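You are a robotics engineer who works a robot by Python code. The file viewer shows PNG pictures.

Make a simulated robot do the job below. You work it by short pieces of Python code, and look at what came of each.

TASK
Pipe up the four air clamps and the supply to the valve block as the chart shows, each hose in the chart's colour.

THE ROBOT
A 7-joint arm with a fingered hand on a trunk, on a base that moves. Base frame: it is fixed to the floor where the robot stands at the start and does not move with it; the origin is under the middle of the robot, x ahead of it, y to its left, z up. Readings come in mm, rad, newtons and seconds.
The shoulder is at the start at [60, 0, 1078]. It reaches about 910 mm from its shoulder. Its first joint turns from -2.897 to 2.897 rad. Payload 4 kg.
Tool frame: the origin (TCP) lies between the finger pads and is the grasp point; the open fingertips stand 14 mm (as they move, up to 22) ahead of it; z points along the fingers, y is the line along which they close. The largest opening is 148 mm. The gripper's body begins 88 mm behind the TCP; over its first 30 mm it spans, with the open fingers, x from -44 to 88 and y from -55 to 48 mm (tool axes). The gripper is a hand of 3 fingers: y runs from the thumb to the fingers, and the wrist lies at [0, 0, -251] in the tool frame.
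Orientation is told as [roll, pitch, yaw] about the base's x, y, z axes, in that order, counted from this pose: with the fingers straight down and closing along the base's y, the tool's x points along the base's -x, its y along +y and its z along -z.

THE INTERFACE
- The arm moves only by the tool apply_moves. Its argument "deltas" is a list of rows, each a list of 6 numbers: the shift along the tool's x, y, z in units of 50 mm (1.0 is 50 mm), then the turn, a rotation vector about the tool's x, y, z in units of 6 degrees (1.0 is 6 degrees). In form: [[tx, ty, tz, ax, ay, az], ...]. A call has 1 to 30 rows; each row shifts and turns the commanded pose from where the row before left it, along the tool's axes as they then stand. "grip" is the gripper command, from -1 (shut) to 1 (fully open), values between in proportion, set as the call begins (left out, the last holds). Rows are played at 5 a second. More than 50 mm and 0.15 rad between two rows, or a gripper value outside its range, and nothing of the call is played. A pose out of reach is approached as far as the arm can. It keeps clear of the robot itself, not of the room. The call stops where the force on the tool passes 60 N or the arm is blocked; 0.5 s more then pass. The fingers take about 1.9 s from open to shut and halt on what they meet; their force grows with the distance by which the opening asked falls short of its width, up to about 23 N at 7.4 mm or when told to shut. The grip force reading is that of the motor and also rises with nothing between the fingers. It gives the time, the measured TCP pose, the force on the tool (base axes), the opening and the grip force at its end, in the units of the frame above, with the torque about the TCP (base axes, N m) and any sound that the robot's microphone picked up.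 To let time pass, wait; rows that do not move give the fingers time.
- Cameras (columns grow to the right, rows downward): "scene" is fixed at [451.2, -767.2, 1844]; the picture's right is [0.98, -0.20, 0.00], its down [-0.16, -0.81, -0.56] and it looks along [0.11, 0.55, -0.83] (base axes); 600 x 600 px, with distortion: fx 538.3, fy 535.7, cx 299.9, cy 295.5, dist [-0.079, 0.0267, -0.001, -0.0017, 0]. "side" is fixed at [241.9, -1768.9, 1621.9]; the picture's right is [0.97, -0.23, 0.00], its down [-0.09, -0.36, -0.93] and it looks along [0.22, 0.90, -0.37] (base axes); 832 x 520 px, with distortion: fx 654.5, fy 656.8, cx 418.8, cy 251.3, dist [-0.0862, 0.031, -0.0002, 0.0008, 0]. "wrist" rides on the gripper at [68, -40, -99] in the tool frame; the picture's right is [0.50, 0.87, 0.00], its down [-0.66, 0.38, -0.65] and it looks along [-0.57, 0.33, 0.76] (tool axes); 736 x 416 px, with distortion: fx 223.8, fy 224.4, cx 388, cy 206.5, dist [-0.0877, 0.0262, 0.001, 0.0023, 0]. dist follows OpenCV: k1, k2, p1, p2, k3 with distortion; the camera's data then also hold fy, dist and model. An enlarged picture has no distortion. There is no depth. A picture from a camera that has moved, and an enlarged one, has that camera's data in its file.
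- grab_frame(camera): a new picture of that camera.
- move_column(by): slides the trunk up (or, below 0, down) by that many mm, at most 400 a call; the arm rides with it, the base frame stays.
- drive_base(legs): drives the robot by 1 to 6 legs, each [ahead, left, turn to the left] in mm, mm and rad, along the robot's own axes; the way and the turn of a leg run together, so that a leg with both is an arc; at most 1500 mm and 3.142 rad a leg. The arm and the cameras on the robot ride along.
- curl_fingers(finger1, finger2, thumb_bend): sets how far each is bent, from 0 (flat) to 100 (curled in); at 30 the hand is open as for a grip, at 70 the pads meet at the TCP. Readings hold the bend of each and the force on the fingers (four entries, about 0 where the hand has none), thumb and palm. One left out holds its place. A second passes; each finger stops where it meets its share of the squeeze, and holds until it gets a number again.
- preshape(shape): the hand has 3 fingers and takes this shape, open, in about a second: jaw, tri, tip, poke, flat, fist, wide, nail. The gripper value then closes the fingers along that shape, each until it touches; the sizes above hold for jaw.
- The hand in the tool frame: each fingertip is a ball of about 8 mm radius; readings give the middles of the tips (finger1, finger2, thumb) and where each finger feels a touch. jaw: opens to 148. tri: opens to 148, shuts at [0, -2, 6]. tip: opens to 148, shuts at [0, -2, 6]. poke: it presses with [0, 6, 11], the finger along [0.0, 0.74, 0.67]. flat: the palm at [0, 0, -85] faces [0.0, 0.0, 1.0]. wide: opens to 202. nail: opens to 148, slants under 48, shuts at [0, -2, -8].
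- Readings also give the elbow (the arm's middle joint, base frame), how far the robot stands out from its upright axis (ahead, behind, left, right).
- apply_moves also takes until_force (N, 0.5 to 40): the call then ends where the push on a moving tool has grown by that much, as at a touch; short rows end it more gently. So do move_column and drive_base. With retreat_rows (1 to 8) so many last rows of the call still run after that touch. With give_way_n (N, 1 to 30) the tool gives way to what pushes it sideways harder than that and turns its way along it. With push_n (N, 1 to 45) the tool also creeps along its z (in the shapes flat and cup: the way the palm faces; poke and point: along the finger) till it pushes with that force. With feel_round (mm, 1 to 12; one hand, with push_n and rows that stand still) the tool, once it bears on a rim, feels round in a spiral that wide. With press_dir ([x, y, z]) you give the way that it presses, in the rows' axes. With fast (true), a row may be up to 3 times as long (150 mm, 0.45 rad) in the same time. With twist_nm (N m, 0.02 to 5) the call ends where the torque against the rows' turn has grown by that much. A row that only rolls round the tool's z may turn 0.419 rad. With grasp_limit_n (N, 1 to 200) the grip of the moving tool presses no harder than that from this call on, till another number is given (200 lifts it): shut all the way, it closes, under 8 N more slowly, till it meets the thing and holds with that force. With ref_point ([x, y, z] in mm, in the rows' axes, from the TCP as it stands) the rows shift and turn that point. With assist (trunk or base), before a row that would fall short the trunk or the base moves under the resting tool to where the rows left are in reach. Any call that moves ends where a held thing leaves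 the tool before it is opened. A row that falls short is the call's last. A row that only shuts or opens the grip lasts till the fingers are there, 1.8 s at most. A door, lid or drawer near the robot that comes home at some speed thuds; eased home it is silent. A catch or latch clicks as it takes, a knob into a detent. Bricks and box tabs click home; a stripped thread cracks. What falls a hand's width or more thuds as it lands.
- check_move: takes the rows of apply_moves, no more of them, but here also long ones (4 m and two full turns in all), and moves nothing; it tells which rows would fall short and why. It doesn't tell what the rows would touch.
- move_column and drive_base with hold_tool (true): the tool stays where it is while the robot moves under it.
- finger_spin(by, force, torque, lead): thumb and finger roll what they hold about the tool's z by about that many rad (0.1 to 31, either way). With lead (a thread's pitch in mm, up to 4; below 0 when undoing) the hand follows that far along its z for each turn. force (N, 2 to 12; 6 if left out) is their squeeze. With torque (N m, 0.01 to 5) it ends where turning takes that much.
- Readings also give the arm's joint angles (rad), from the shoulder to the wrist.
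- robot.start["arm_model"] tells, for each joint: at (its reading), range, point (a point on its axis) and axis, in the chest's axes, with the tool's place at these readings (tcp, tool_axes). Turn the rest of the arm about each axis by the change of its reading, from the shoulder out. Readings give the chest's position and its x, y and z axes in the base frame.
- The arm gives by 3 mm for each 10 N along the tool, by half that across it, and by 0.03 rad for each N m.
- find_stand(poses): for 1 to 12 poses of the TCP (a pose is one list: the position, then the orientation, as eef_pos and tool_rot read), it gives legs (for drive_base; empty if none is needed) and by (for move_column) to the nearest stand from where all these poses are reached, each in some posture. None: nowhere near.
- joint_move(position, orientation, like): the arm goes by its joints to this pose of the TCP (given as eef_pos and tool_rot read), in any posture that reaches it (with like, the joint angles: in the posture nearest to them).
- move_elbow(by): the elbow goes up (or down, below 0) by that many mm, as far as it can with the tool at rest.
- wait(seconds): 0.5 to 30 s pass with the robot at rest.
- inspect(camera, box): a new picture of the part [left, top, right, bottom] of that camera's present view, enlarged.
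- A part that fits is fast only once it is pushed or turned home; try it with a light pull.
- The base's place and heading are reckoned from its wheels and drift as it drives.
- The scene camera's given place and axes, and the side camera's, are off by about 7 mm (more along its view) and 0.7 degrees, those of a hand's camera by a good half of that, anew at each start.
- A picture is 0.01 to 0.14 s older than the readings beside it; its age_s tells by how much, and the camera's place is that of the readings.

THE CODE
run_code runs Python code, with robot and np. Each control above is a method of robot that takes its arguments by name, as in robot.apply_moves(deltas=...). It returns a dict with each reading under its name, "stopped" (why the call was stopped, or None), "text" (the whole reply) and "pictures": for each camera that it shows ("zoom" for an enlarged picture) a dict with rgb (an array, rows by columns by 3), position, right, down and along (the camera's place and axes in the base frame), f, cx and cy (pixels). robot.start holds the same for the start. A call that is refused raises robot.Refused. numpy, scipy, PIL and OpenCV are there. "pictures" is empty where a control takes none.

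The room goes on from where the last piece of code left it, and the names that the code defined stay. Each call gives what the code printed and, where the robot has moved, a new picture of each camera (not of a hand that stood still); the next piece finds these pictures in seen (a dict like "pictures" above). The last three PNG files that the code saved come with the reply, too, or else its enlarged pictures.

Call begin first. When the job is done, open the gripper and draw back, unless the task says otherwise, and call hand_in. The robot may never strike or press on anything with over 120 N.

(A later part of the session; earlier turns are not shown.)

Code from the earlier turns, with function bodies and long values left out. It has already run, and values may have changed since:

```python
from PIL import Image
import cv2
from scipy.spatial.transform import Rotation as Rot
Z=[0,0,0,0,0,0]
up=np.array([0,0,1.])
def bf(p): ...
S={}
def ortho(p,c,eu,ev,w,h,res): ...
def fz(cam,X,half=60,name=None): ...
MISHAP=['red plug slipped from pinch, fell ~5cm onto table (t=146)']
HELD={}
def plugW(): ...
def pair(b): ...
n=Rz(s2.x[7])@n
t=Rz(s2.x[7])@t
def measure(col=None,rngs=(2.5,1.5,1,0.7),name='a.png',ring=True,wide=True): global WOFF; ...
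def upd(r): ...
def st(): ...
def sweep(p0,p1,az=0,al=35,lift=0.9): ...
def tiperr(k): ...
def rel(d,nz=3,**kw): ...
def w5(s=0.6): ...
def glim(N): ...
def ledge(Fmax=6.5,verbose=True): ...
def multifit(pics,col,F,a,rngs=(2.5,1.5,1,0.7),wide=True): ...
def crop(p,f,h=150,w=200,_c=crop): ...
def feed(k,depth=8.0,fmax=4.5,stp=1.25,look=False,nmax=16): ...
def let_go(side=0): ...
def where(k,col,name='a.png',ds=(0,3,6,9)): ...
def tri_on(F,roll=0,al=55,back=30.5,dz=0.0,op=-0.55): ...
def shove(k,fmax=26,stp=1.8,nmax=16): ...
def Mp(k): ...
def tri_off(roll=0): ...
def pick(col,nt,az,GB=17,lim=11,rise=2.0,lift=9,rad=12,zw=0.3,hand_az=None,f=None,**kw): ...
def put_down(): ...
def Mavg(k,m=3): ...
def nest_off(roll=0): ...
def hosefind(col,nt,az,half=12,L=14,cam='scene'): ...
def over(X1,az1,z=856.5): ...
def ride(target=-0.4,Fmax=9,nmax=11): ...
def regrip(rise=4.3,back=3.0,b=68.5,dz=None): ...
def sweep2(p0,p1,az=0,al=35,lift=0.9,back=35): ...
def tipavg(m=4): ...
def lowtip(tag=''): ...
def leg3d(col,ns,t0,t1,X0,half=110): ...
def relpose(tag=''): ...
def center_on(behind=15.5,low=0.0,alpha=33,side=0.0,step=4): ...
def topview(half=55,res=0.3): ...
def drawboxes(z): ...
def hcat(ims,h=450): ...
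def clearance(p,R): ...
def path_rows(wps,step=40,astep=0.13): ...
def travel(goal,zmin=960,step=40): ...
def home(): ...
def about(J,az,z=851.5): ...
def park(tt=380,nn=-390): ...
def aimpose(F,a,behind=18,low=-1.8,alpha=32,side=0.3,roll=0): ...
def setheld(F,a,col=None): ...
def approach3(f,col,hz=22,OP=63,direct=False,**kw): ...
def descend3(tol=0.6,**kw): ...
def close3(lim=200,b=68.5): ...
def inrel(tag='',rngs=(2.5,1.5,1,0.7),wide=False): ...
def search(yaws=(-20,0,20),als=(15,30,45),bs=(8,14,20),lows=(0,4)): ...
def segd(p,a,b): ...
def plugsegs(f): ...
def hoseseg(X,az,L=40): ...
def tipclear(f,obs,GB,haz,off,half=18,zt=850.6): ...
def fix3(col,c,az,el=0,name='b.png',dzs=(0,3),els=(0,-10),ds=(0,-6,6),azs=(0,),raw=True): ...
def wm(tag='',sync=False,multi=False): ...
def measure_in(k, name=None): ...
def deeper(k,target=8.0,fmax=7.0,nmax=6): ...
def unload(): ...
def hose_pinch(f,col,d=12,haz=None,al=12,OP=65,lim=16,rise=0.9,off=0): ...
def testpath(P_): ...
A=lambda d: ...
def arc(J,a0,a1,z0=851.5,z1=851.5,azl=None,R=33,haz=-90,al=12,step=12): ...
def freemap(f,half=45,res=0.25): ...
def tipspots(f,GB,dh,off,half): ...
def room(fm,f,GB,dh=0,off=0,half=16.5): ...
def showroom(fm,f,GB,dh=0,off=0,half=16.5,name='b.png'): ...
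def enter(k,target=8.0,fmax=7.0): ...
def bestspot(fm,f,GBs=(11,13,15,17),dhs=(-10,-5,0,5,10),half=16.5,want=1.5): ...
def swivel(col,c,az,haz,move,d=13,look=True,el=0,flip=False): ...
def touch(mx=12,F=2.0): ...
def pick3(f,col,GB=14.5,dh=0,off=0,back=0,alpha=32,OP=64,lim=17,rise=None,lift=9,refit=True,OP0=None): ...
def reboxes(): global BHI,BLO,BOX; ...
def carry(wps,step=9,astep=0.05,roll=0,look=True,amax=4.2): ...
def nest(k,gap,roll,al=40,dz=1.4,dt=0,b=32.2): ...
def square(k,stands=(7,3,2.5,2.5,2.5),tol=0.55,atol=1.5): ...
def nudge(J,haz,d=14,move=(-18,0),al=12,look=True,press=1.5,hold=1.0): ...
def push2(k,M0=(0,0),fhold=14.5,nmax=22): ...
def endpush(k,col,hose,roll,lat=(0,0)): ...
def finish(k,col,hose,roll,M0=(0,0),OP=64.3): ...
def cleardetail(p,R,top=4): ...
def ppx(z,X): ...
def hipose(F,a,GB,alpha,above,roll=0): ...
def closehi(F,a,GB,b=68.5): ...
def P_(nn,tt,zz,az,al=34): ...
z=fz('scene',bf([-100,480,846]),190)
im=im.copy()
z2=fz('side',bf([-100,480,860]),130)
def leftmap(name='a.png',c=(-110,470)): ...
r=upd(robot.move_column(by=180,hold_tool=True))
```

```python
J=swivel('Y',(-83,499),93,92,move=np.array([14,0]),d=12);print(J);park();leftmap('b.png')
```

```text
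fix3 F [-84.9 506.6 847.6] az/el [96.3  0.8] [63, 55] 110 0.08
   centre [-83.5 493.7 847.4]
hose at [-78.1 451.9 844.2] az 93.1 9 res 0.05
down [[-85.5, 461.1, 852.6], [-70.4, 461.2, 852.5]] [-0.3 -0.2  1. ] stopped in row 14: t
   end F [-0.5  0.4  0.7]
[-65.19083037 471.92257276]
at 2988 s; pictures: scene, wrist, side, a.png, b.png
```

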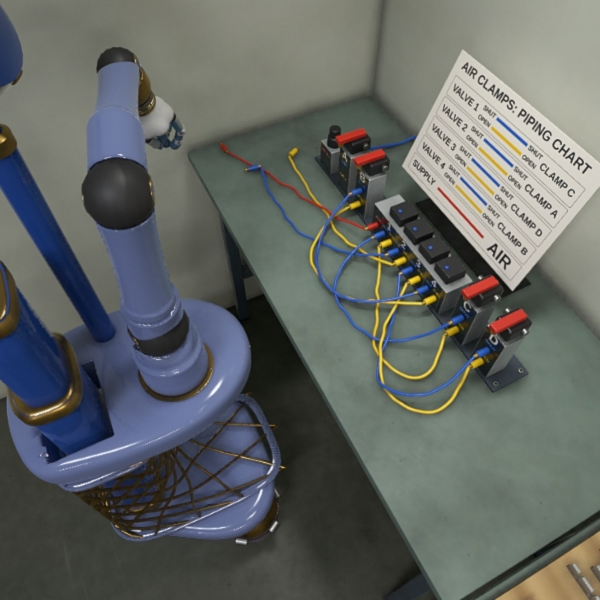

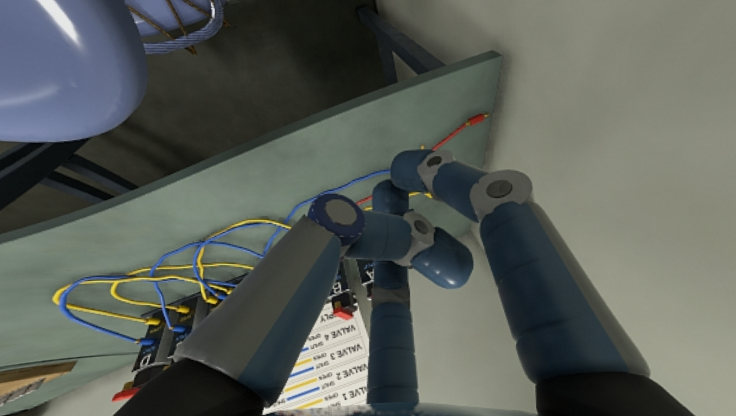

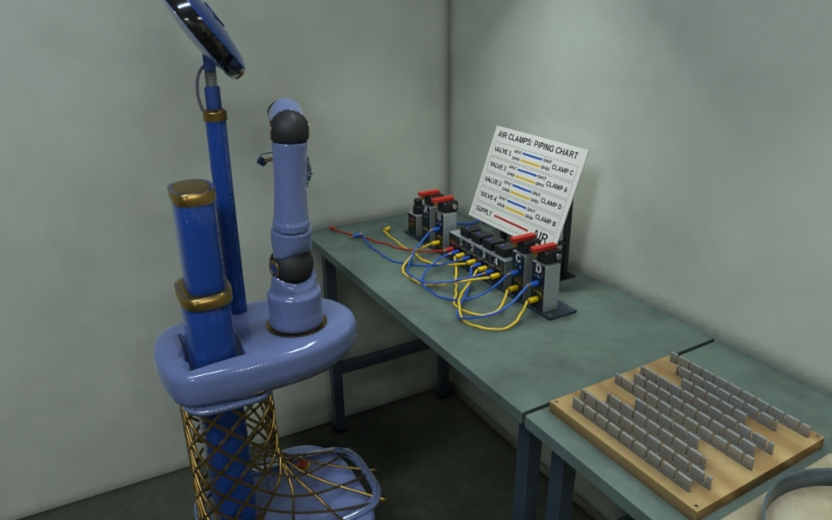

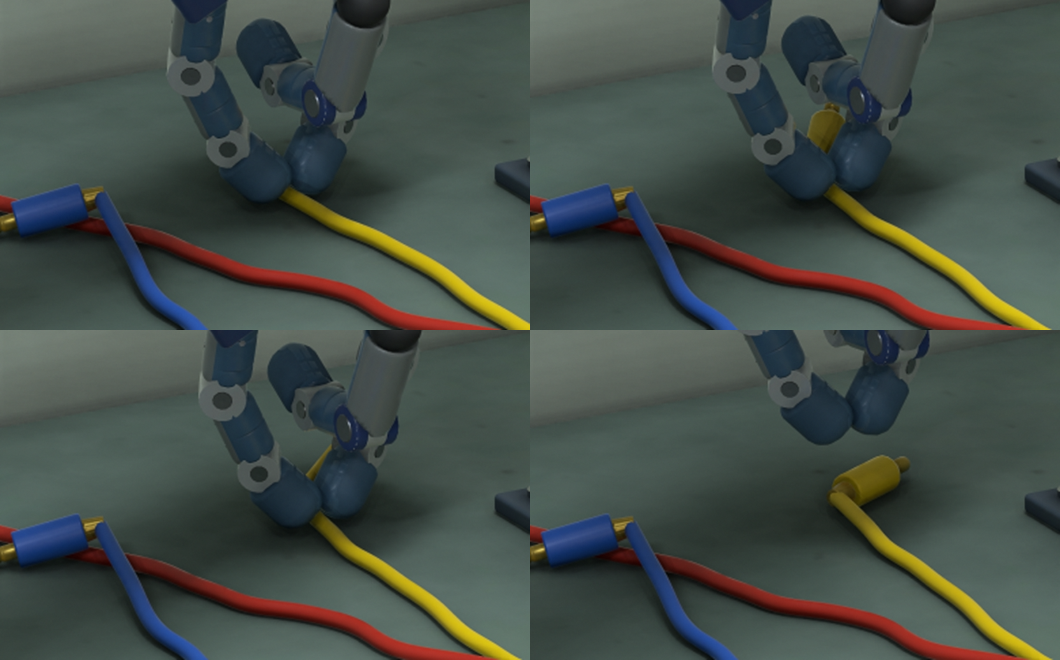

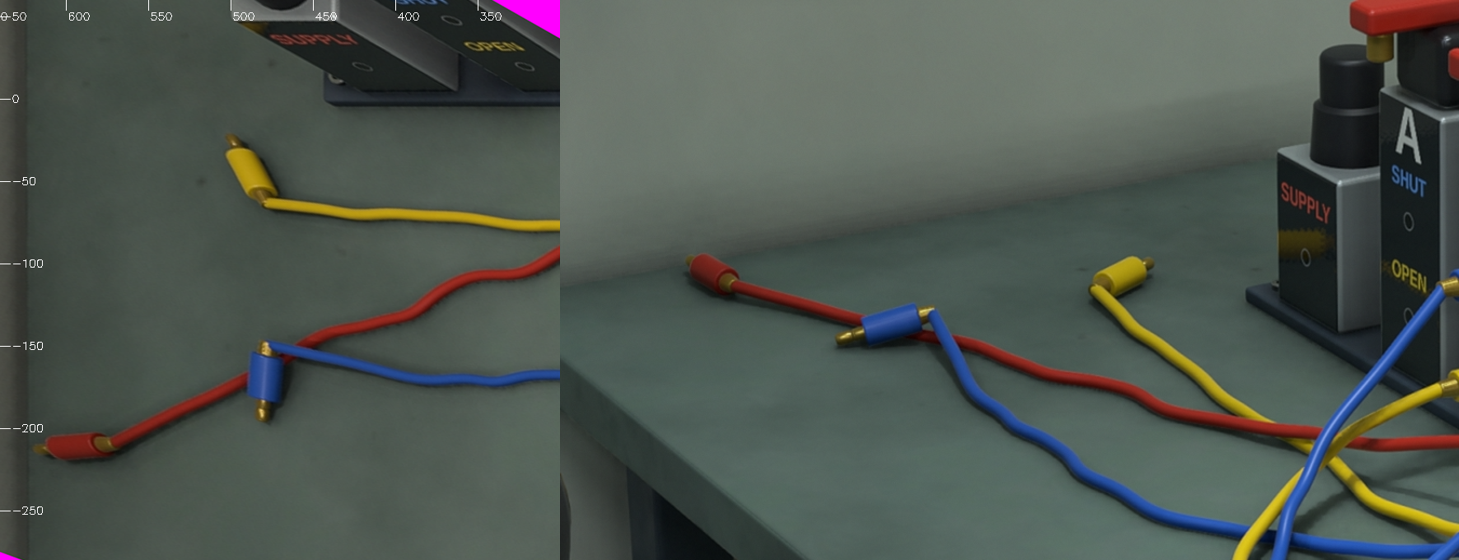

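```python
f=fix3('Y',[-46,483,848],27,dzs=(0,),els=(0,),name=None);fm=freemap(f);kw,rm=bestspot(fm,f,GBs=(16,));assert rm>0
pick3(f,'Y',alpha=34,rise=0.9,**kw)
carry([(-32,465,870,15),(-35,430,885,5),(-42,385,900,0)],amax=3.6)
leftmap(c=(-110,380))
```

```text
fix3 F [-36.  489.7 847.8] az/el [28.4  0.6] [61, 51] 105 0.12
   centre [-47.5 483.5 847.6]
spot GB 16 dh 0 off 0 room [15.8, 8.3] axis z 847.6
   above inl 115 [51, 51, 40] behind 17.6 side -0.0 low 23.4 yaw -0.2 alpha 34.2
   refit d [-1.6 -0.4  0.8] [ 0.1 -0.2]
touch [[-61.5, 496.4, 850.6], [-44.1, 467.1, 850.5]] [ 0.5 -0.2  1.4] stopped in row 9: th
rise 0.9 bend [66.0, 66.0] ff [6.0, 7.3] gap 24.5 F [ 0.6 -0.1  2.7]
held behind 17.0 above 2.7 yaw 4.5 alpha 34.6 inl 27 c [0. 7. 7.] gap 24.5 ff [4.7, 4.6] F [-0.2  0.1 -0.6]
[-32, 465, 870, 15] behind 16.8 above 2.7 yaw 3.5 alpha 33.6 inl 30 c [0. 7. 7.] gap 24.5 ff [4.8, 4.6] F [-0.7  0.3  0.1]
[-35, 430, 885, 5] behind 16.9 above 2.7 yaw 4.3 alpha 34.0 inl 26 c [0. 7. 7.] gap 24.5 ff [5.0, 4.5] F [-0.1  0.5  0. ]
[-42, 385, 900, 0] behind 17.2 above 3.1 yaw 1.9 alpha 34.6 inl 22 c [0. 7. 7.] gap 24.5 ff [5.2, 4.5] F [-0.1  0.6 -0.3]
at 3007 s; pictures: scene, wrist, side, b.png, a.png
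```

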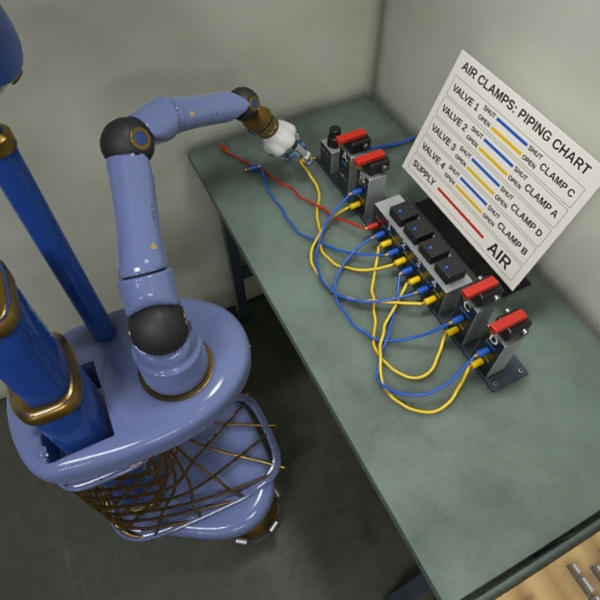

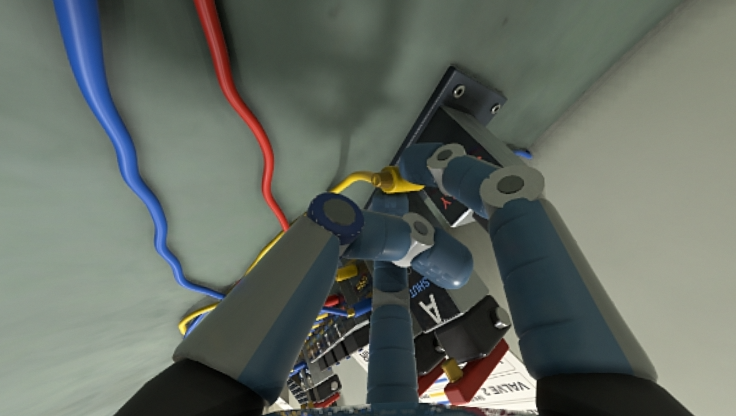

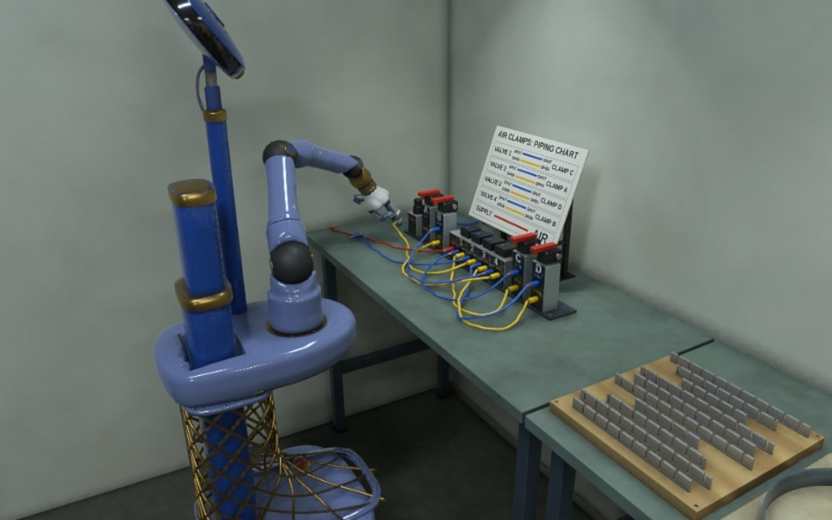

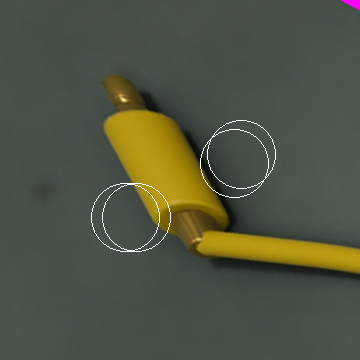

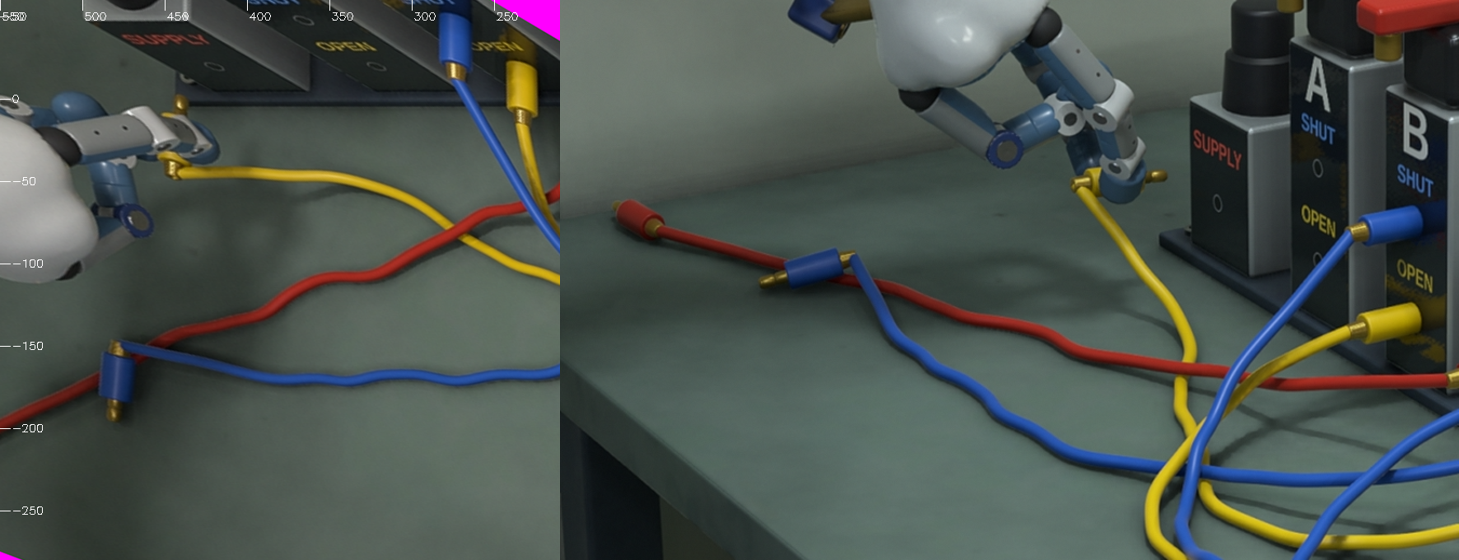

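```python
carry([(-62,430,878,10),(-76,470,861,15),(-45,470,860,15),(-14,462,862,12)],amax=3.9)
leftmap(c=(-110,380))
```

```text
[-62, 430, 878, 10] behind 16.9 above 3.0 yaw 3.8 alpha 33.4 inl 28 c [0. 7. 7.] gap 24.5 ff [4.6, 4.7] F [-0.5  0.7 -0.2]
[-76, 470, 861, 15] behind 16.5 above 2.8 yaw 5.0 alpha 34.3 inl 29 c [0. 7. 7.] gap 24.5 ff [4.5, 4.6] F [-0.5  0.  -0.2]
[-45, 470, 860, 15] behind 16.8 above 3.2 yaw 3.9 alpha 34.2 inl 27 c [0. 7. 7.] gap 24.5 ff [4.5, 4.6] F [-0.6 -0.3 -0.6]
[-14, 462, 862, 12] behind 16.3 above 2.7 yaw 4.5 alpha 33.6 inl 30 c [0. 7. 7.] gap 24.5 ff [4.5, 4.5] F [-0.1 -0.2  0.1]
at 3012 s; pictures: scene, wrist, side, a.png
```

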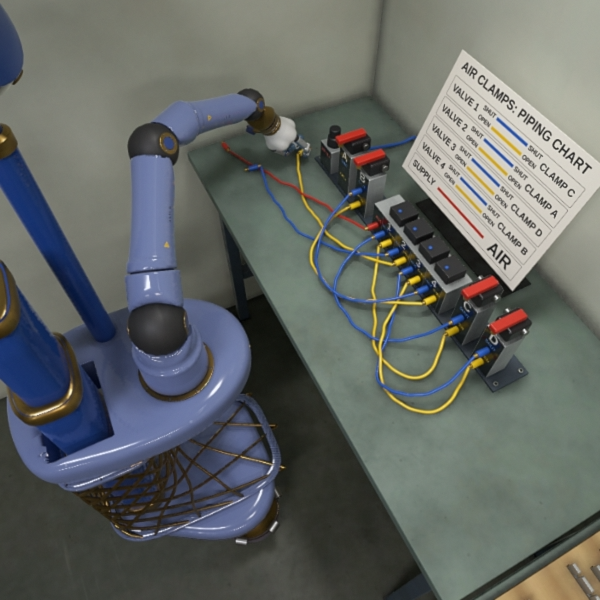

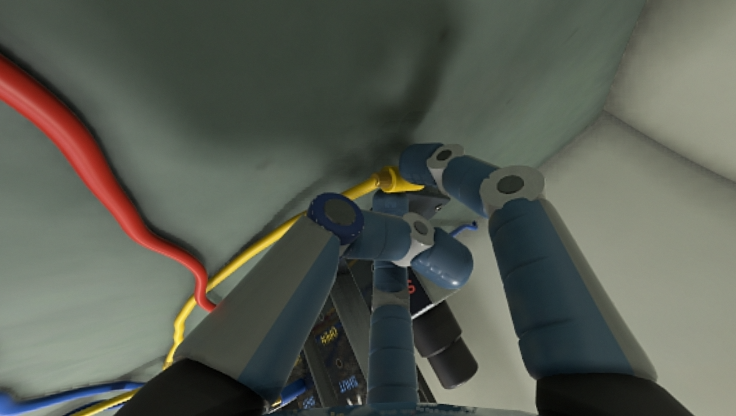

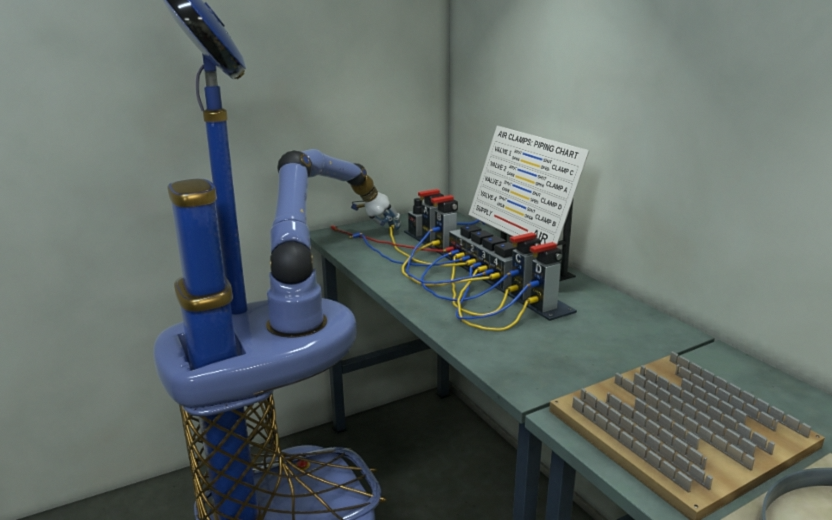

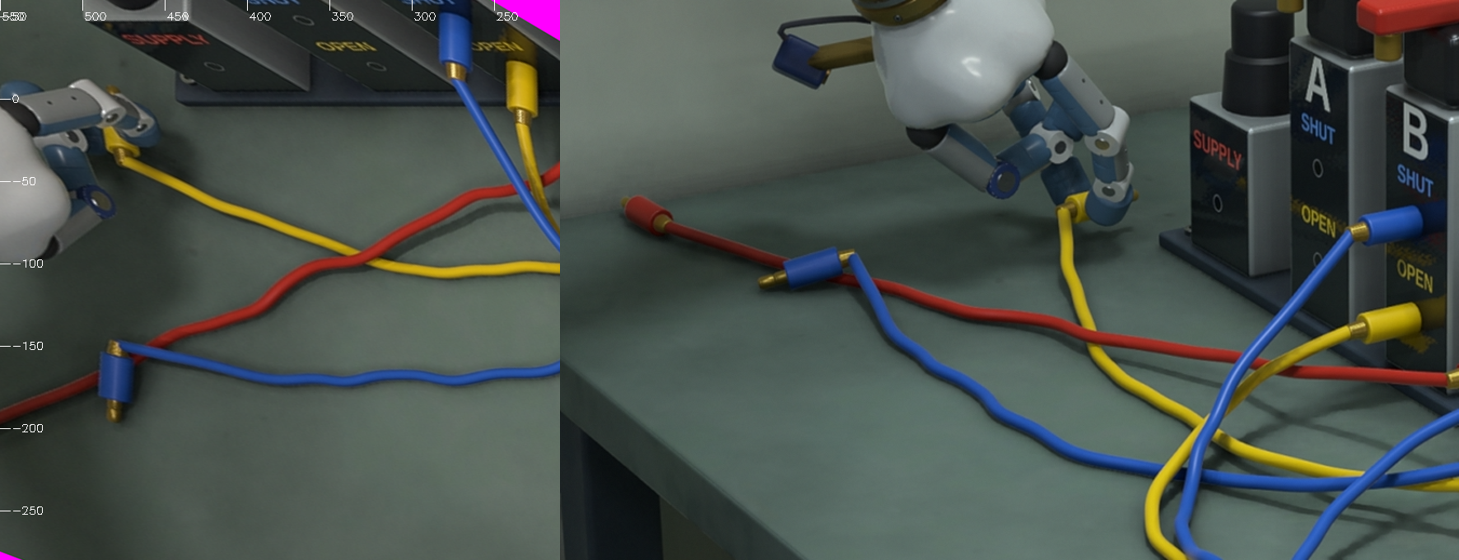

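```python
carry([(-22,425,868,8),(-23,385,876,3),(-24,345,886,0)],amax=3.9)
leftmap(c=(-110,330))
```

```text
[-22, 425, 868, 8] behind 16.8 above 3.1 yaw 3.7 alpha 33.9 inl 27 c [0. 7. 7.] gap 24.5 ff [4.7, 4.3] F [-0.5  0.9  0. ]
[-23, 385, 876, 3] behind 17.0 above 3.4 yaw 3.3 alpha 34.1 inl 26 c [0. 7. 7.] gap 24.5 ff [4.6, 4.5] F [ 0.5  0.6 -0.3]
[-24, 345, 886, 0] behind 17.0 above 3.4 yaw 2.4 alpha 33.6 inl 27 c [0. 7. 7.] gap 24.5 ff [4.5, 4.3] F [-0.8  0.   0.1]
at 3017 s; pictures: scene, wrist, side, a.png
```

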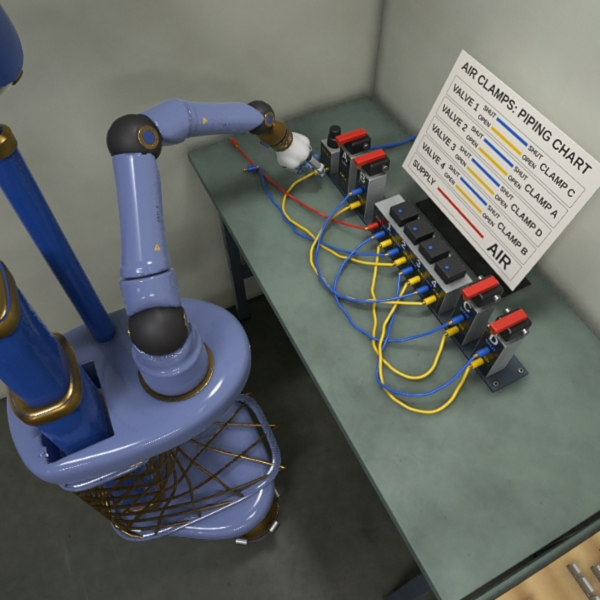

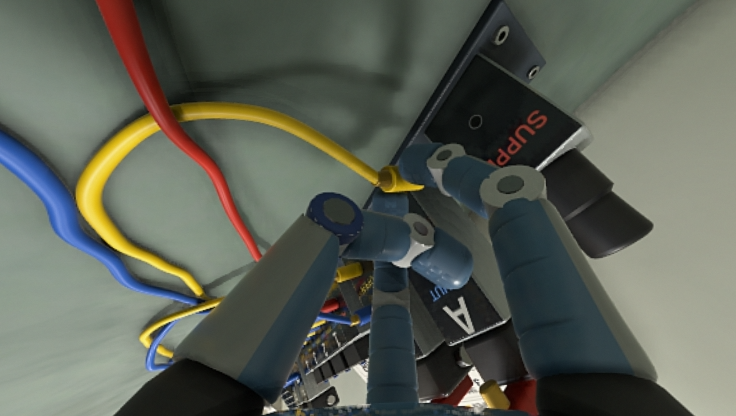

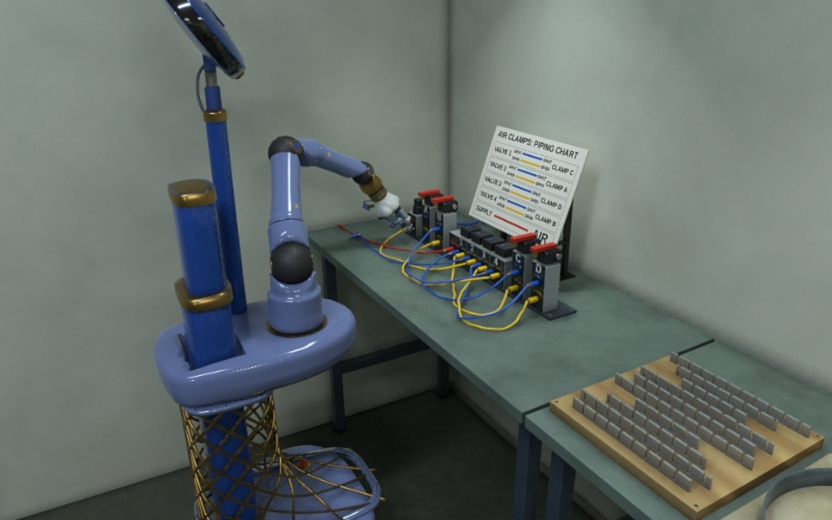

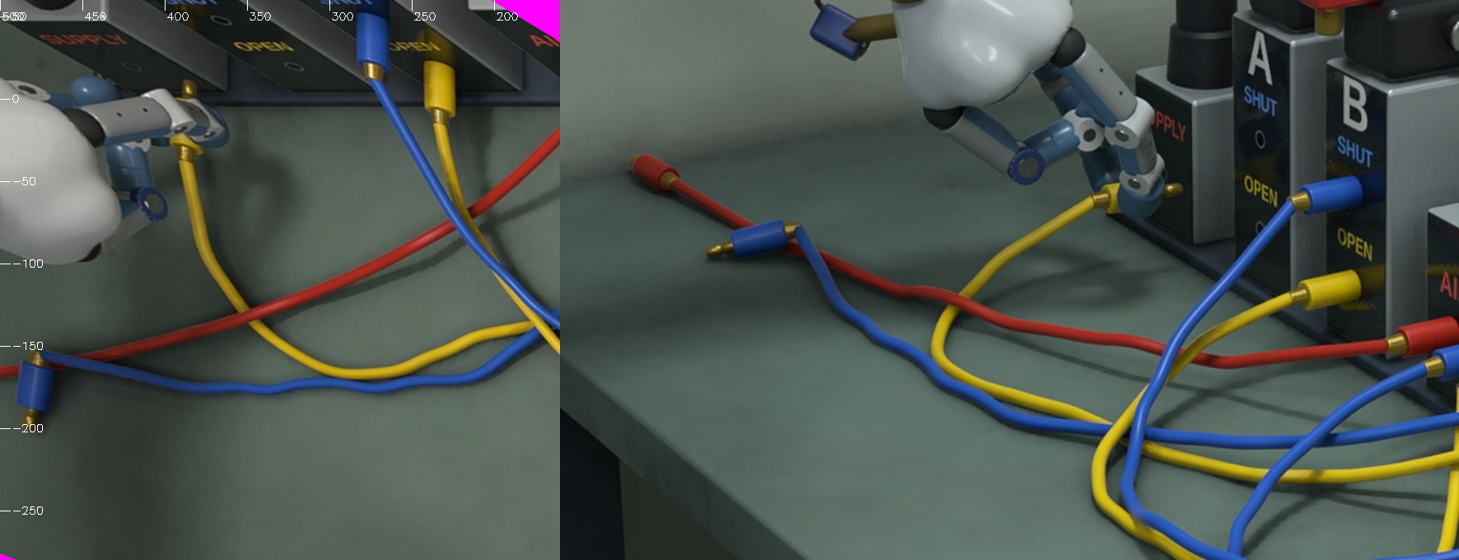

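```python
carry([(-25,312,886,0),(-24,290.7,879.5,0)],amax=4.4)
dep=enter('AO')
```

```text
[-25, 312, 886, 0] behind 16.6 above 2.9 yaw 4.0 alpha 35.1 inl 26 c [0. 7. 7.] gap 24.5 ff [4.4, 4.3] F [-0.1  0.4 -0.7]
[-24, 291, 880, 0] behind 17.2 above 3.7 yaw 3.2 alpha 33.3 inl 25 c [0. 7. 7.] gap 24.5 ff [4.5, 4.2] F [ 0.1  0.7 -1.1]
held F [-24.4 290.7 879.1] az/el [-2.5 -0.7] [30, 41, 34] 95 0.13
   tip [-10.4 290.1 878.9] yaw/alpha [ 1.5 35.7] pinch behind 17.2 side -0.3 above 4.5 woff [-0.  0. -0.]
   err [-10.4  -0.6   0.1]
held F [-16.8 290.2 878. ] az/el [-0.5 -0. ] [28, 34, 30] 82 0.1
   tip [ -2.8 290.1 878. ] yaw/alpha [ 1.  35.9] pinch behind 17.1 side -1.2 above 4.5 woff [-0.   0.4 -0.6]
   err [-2.8 -0.7 -0.8]
held F [-16.8 290.2 878.7] az/el [-0.8  0.1] [29, 34, 30] 81 0.08
   tip [ -2.8 290.  878.8] yaw/alpha [ 0.7 35.6] pinch behind 16.2 side -0.8 above 5.0 woff [ 0.5  1.  -0.3]
   err [-2.8 -0.7 -0.1]
held F [-16.7 290.4 878.4] az/el [-0.9  0.1] [29, 34, 29] 82 0.07
   tip [ -2.7 290.1 878.4] yaw/alpha [ 0.6 35.6] pinch behind 16.1 side -0.7 above 5.0 woff [ 0.5  1.  -0.3]
   err [-2.7 -0.6 -0.4]
held F [-17.4 289.4 879. ] az/el [-2.6 -0.8] [27, 35, 30] 81 0.09
   tip [ -3.5 288.8 878.8] yaw/alpha [-1.2 36.6] pinch behind 15.9 side -1.1 above 5.3 woff [ 0.5  1.  -0.3]
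   err [-3.5 -2.  -0. ]
Traceback (most recent call last):
  File "code293", line 2, in <module>
    dep=enter('AO')
  File "code208", line 5, in enter
    if np.hypot(e[1],e[2])>0.8: raise RuntimeError('not aligned')
                                ^^^^^^^^^^^^^^^^^^^^^^^^^^^^^^^^^
RuntimeError: not aligned
at 3024 s; pictures: scene, wrist, side, 5166_zoom.png, 5167_zoom.png, 5168_zoom.png
```

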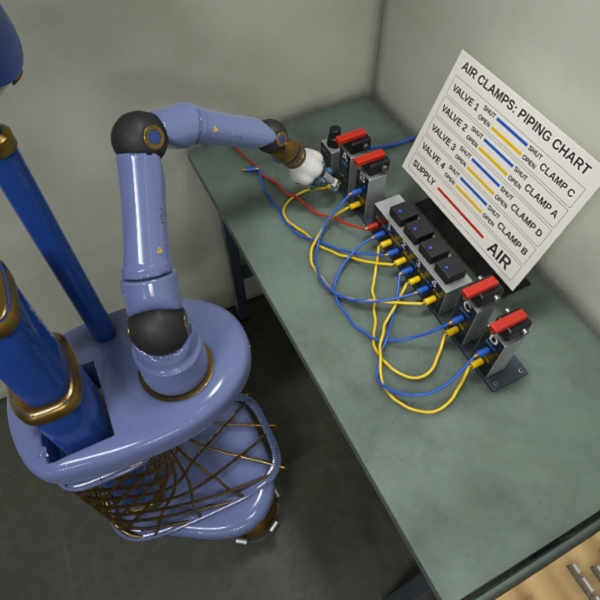

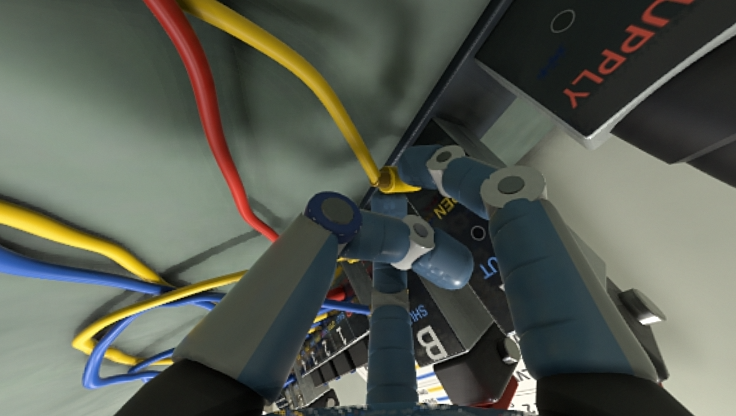

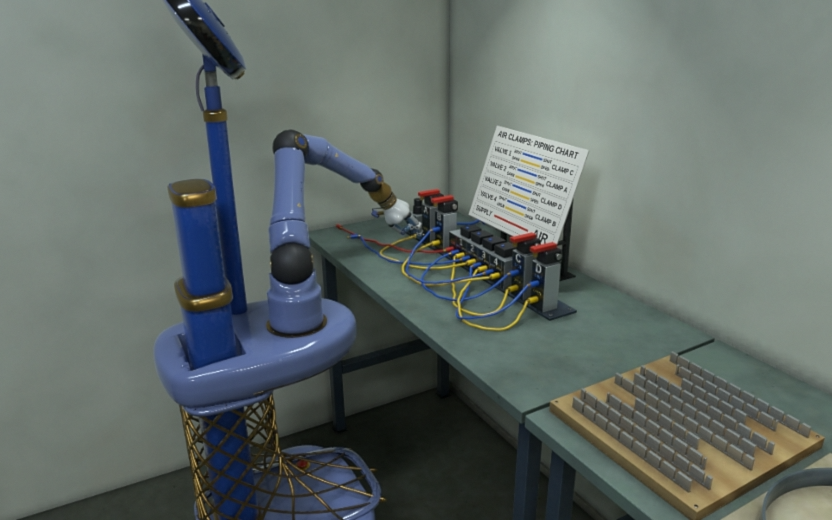

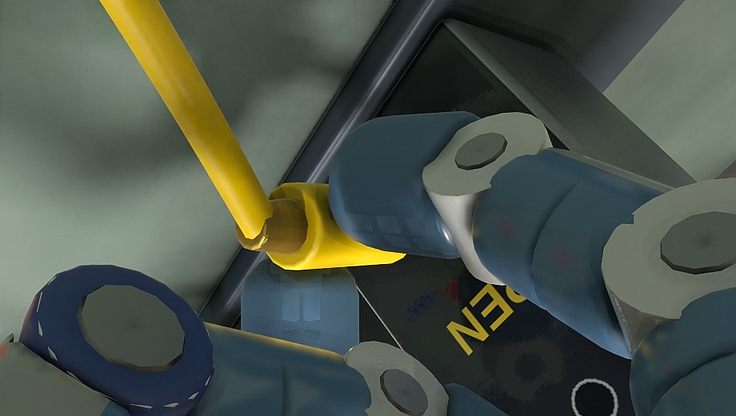

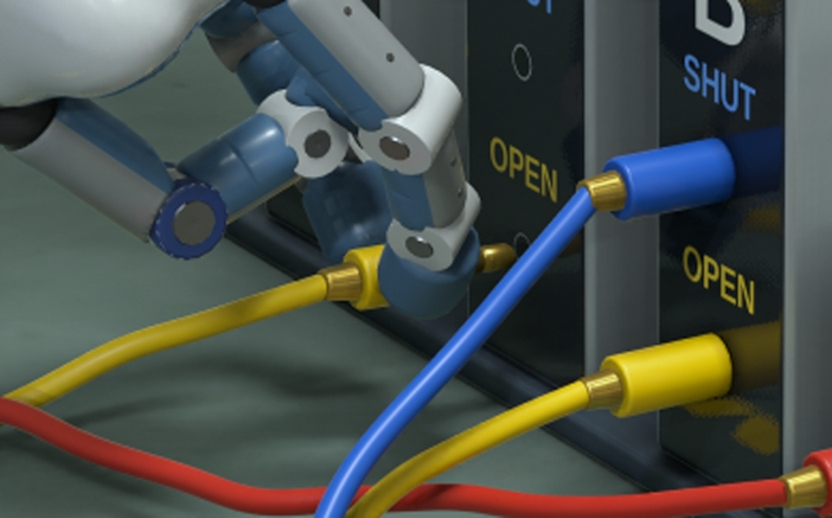

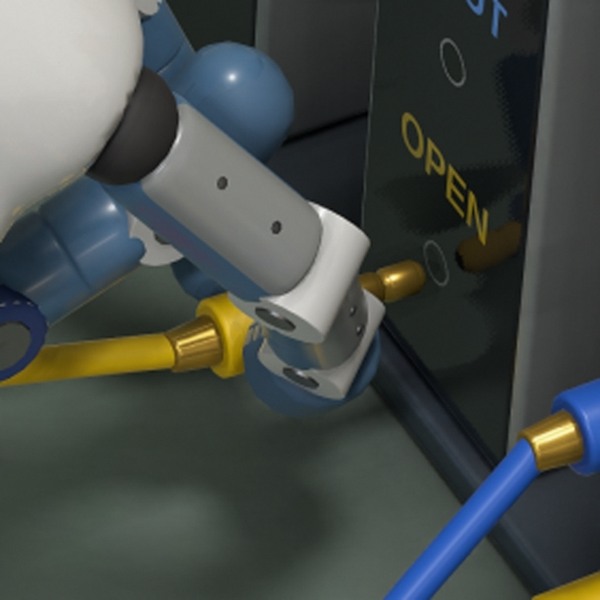

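```python
def quickin(k,lead=(0,0),adv=(5.5,2.0)):
    f=HELD['f'];e=tiperr(k);Q=Rot.from_rotvec(np.cross(f['a'],n)).as_matrix();tip=f['F']+14*f['a']
    tgt=tip+(-1.8-e[0])*n-(e[1]*t+e[2]*up)+lead[0]*t+lead[1]*up;p1=tgt+Q@(S['p']-tip)
    upd(robot.apply_moves(deltas=path_rows([(p1,Q@S['R'])],step=3,astep=0.06)+[Z]))
    f=measure(wide=False,name=None);e=tiperr(k);print('   err',e.round(1),S['r']['finger forces'][:2]);return e
e=quickin('AO',lead=(0.2,0))
if np.hypot(e[1],e[2])<1.1 and HELD['f']['inl']>40:
    F,a=plugW();rel(n*(3.2-e[0])-0.7*(e[1]*t+e[2]*up),step=2,nz=2);setheld(F+(3.0-e[0])*n,a);dep=deeper('AO',8.0,7.0,nmax=8)
```

```text
held F [-16.1 291.2 878.8] az/el [0.3 0.1] [29, 35, 29] 91 0.09
   tip [ -2.1 291.3 878.8] yaw/alpha [-0.8 36.7] pinch behind 16.0 side -0.3 above 4.2 woff [ 0.6  0.6 -0. ]
   err [-2.1  0.6 -0. ] [5.8, 5.6]
   depth 2.9 az -0.2 el 0.1 inl 0 F [0.5 0.3 0.1] ff [0.0, 0.1] tips [[-29.0, 9.0, 3.0], [-29.0, -10.0, 3.0]]
at 3026 s; pictures: scene, wrist, side, 5178_zoom.png, 5179_zoom.png, 5180_zoom.png
```

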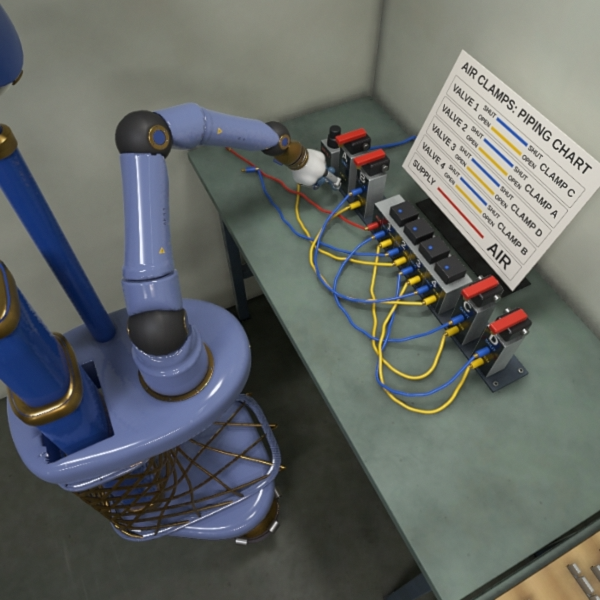

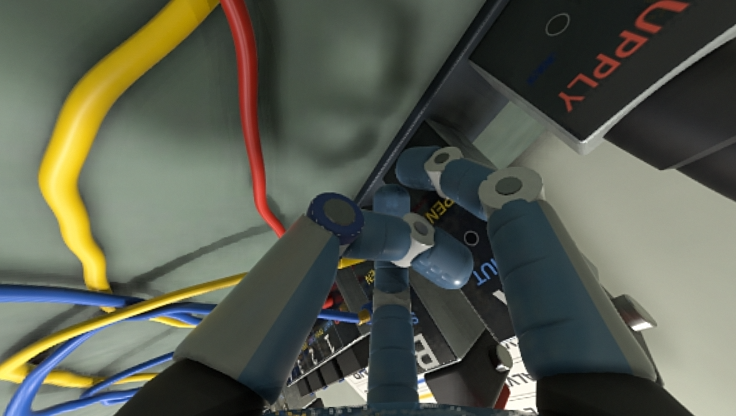

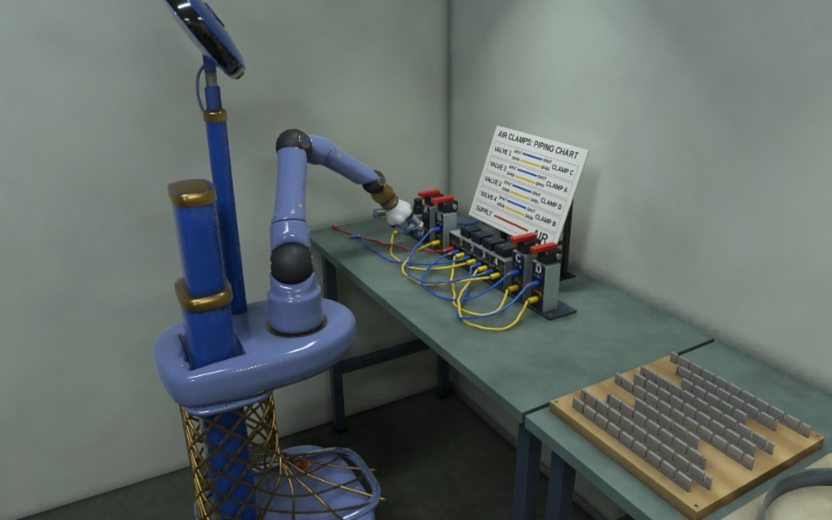

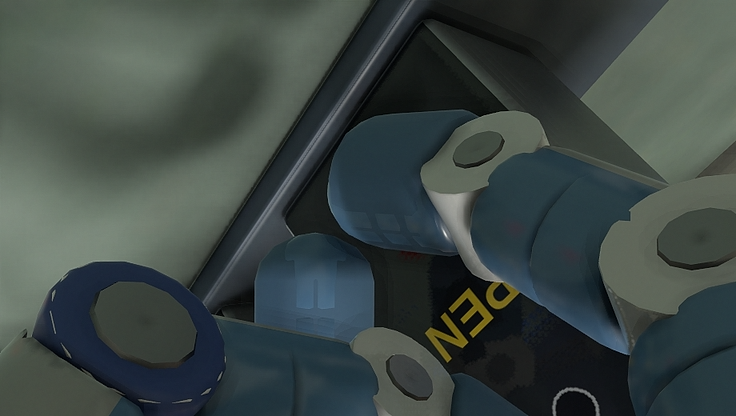

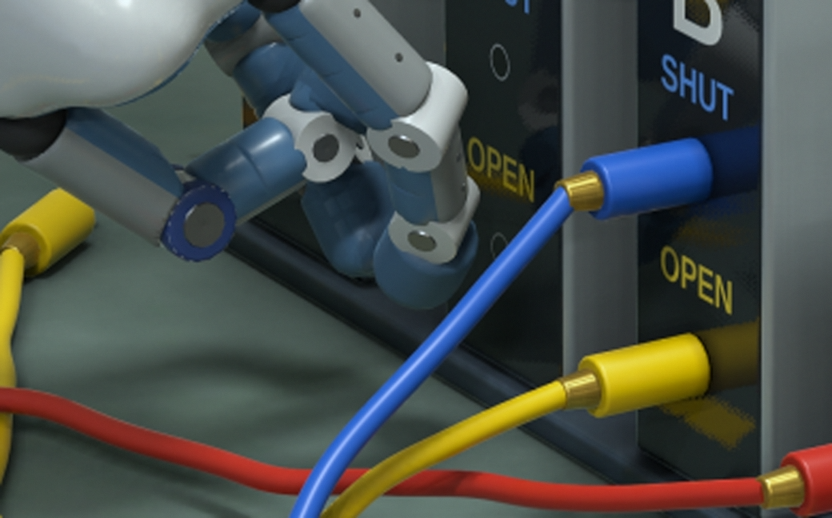

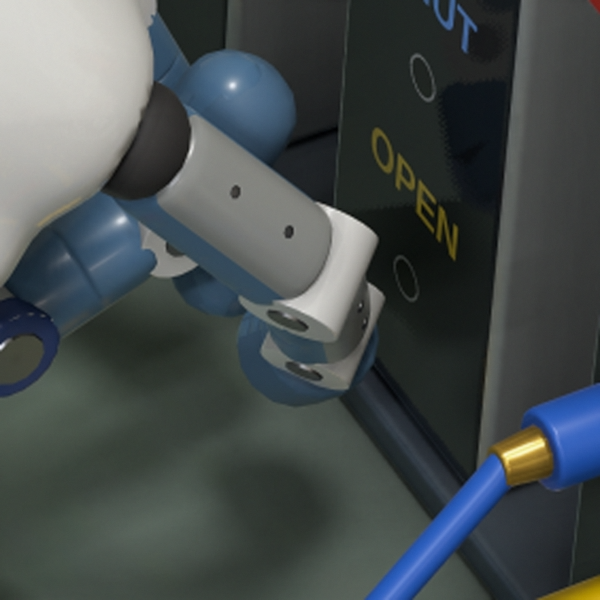

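```python
MISHAP.append('yellow plug (valve 2 hose) slipped from the pinch at the mouth of A OPEN and fell ~3 cm onto the table')
S['holding']=False;rel(-n*40+up*25,step=15,nz=0);pair(63);glim(200);park();leftmap(c=(-110,440))
```

```text
at 3031 s; pictures: scene, wrist, side, a.png
```

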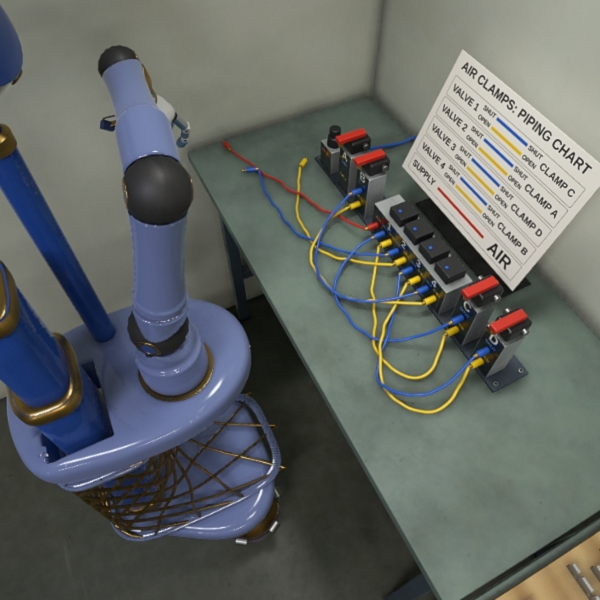

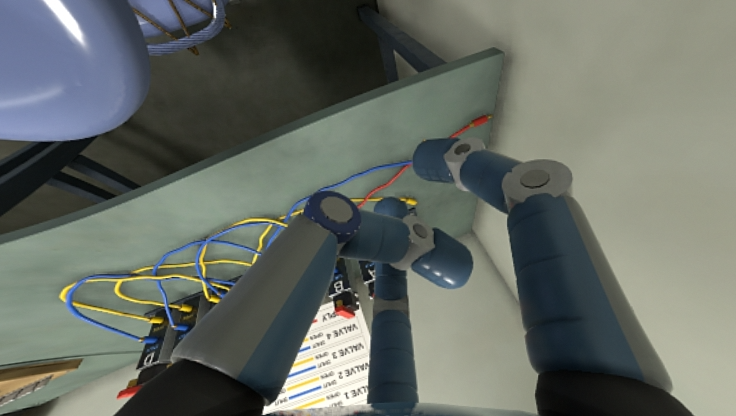

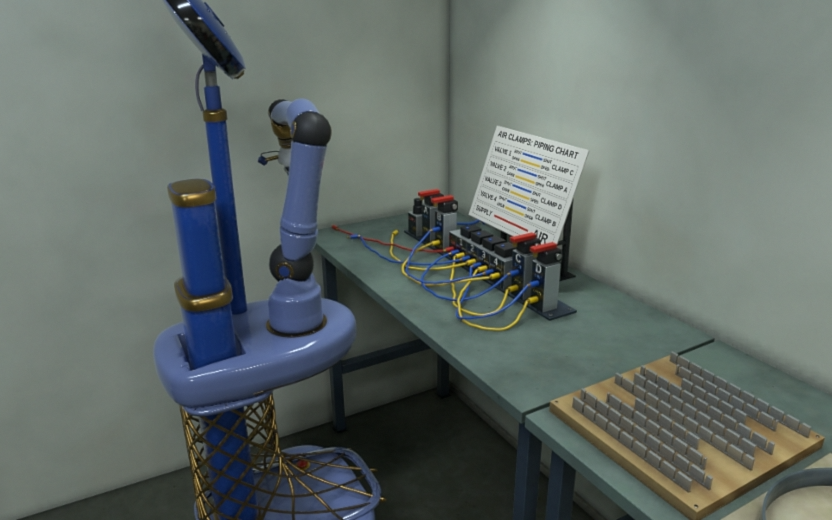

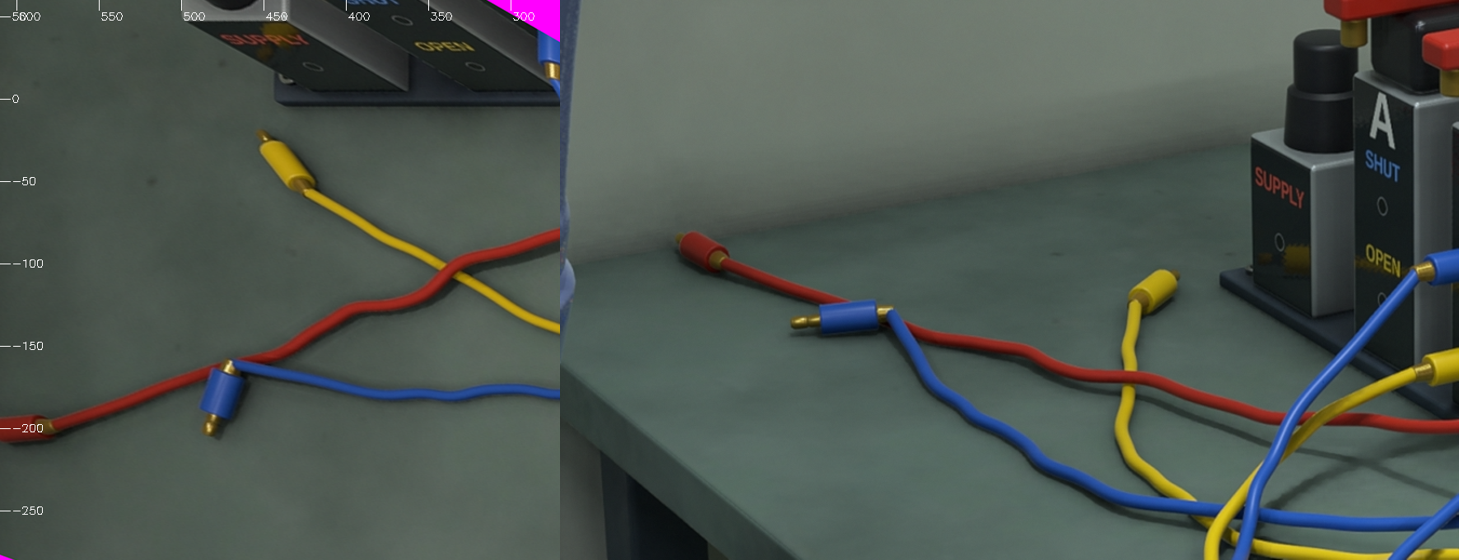

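```python
J=swivel('Y',(-42,435),35,58,move=np.array([5.5,-3.5]),d=13);print(J);park();leftmap('b.png',c=(-110,440))
```

```text
fix3 F [-32.3 439.8 847.9] az/el [38.   0.9] [63, 51] 103 0.09
   centre [-42.6 431.8 847.7]
hose at [-69.2 400.5 844.2] az 59.1 9 res 0.06
down [[-70.0, 409.8, 850.8], [-57.2, 402.5, 850.4]] [0.2 0.5 2.2] stopped in row 14: t
   end F [-1.  -0.8  4.1]
[-53.44031536 414.15065033]
at 3052 s; pictures: scene, wrist, side, a.png, b.png
```

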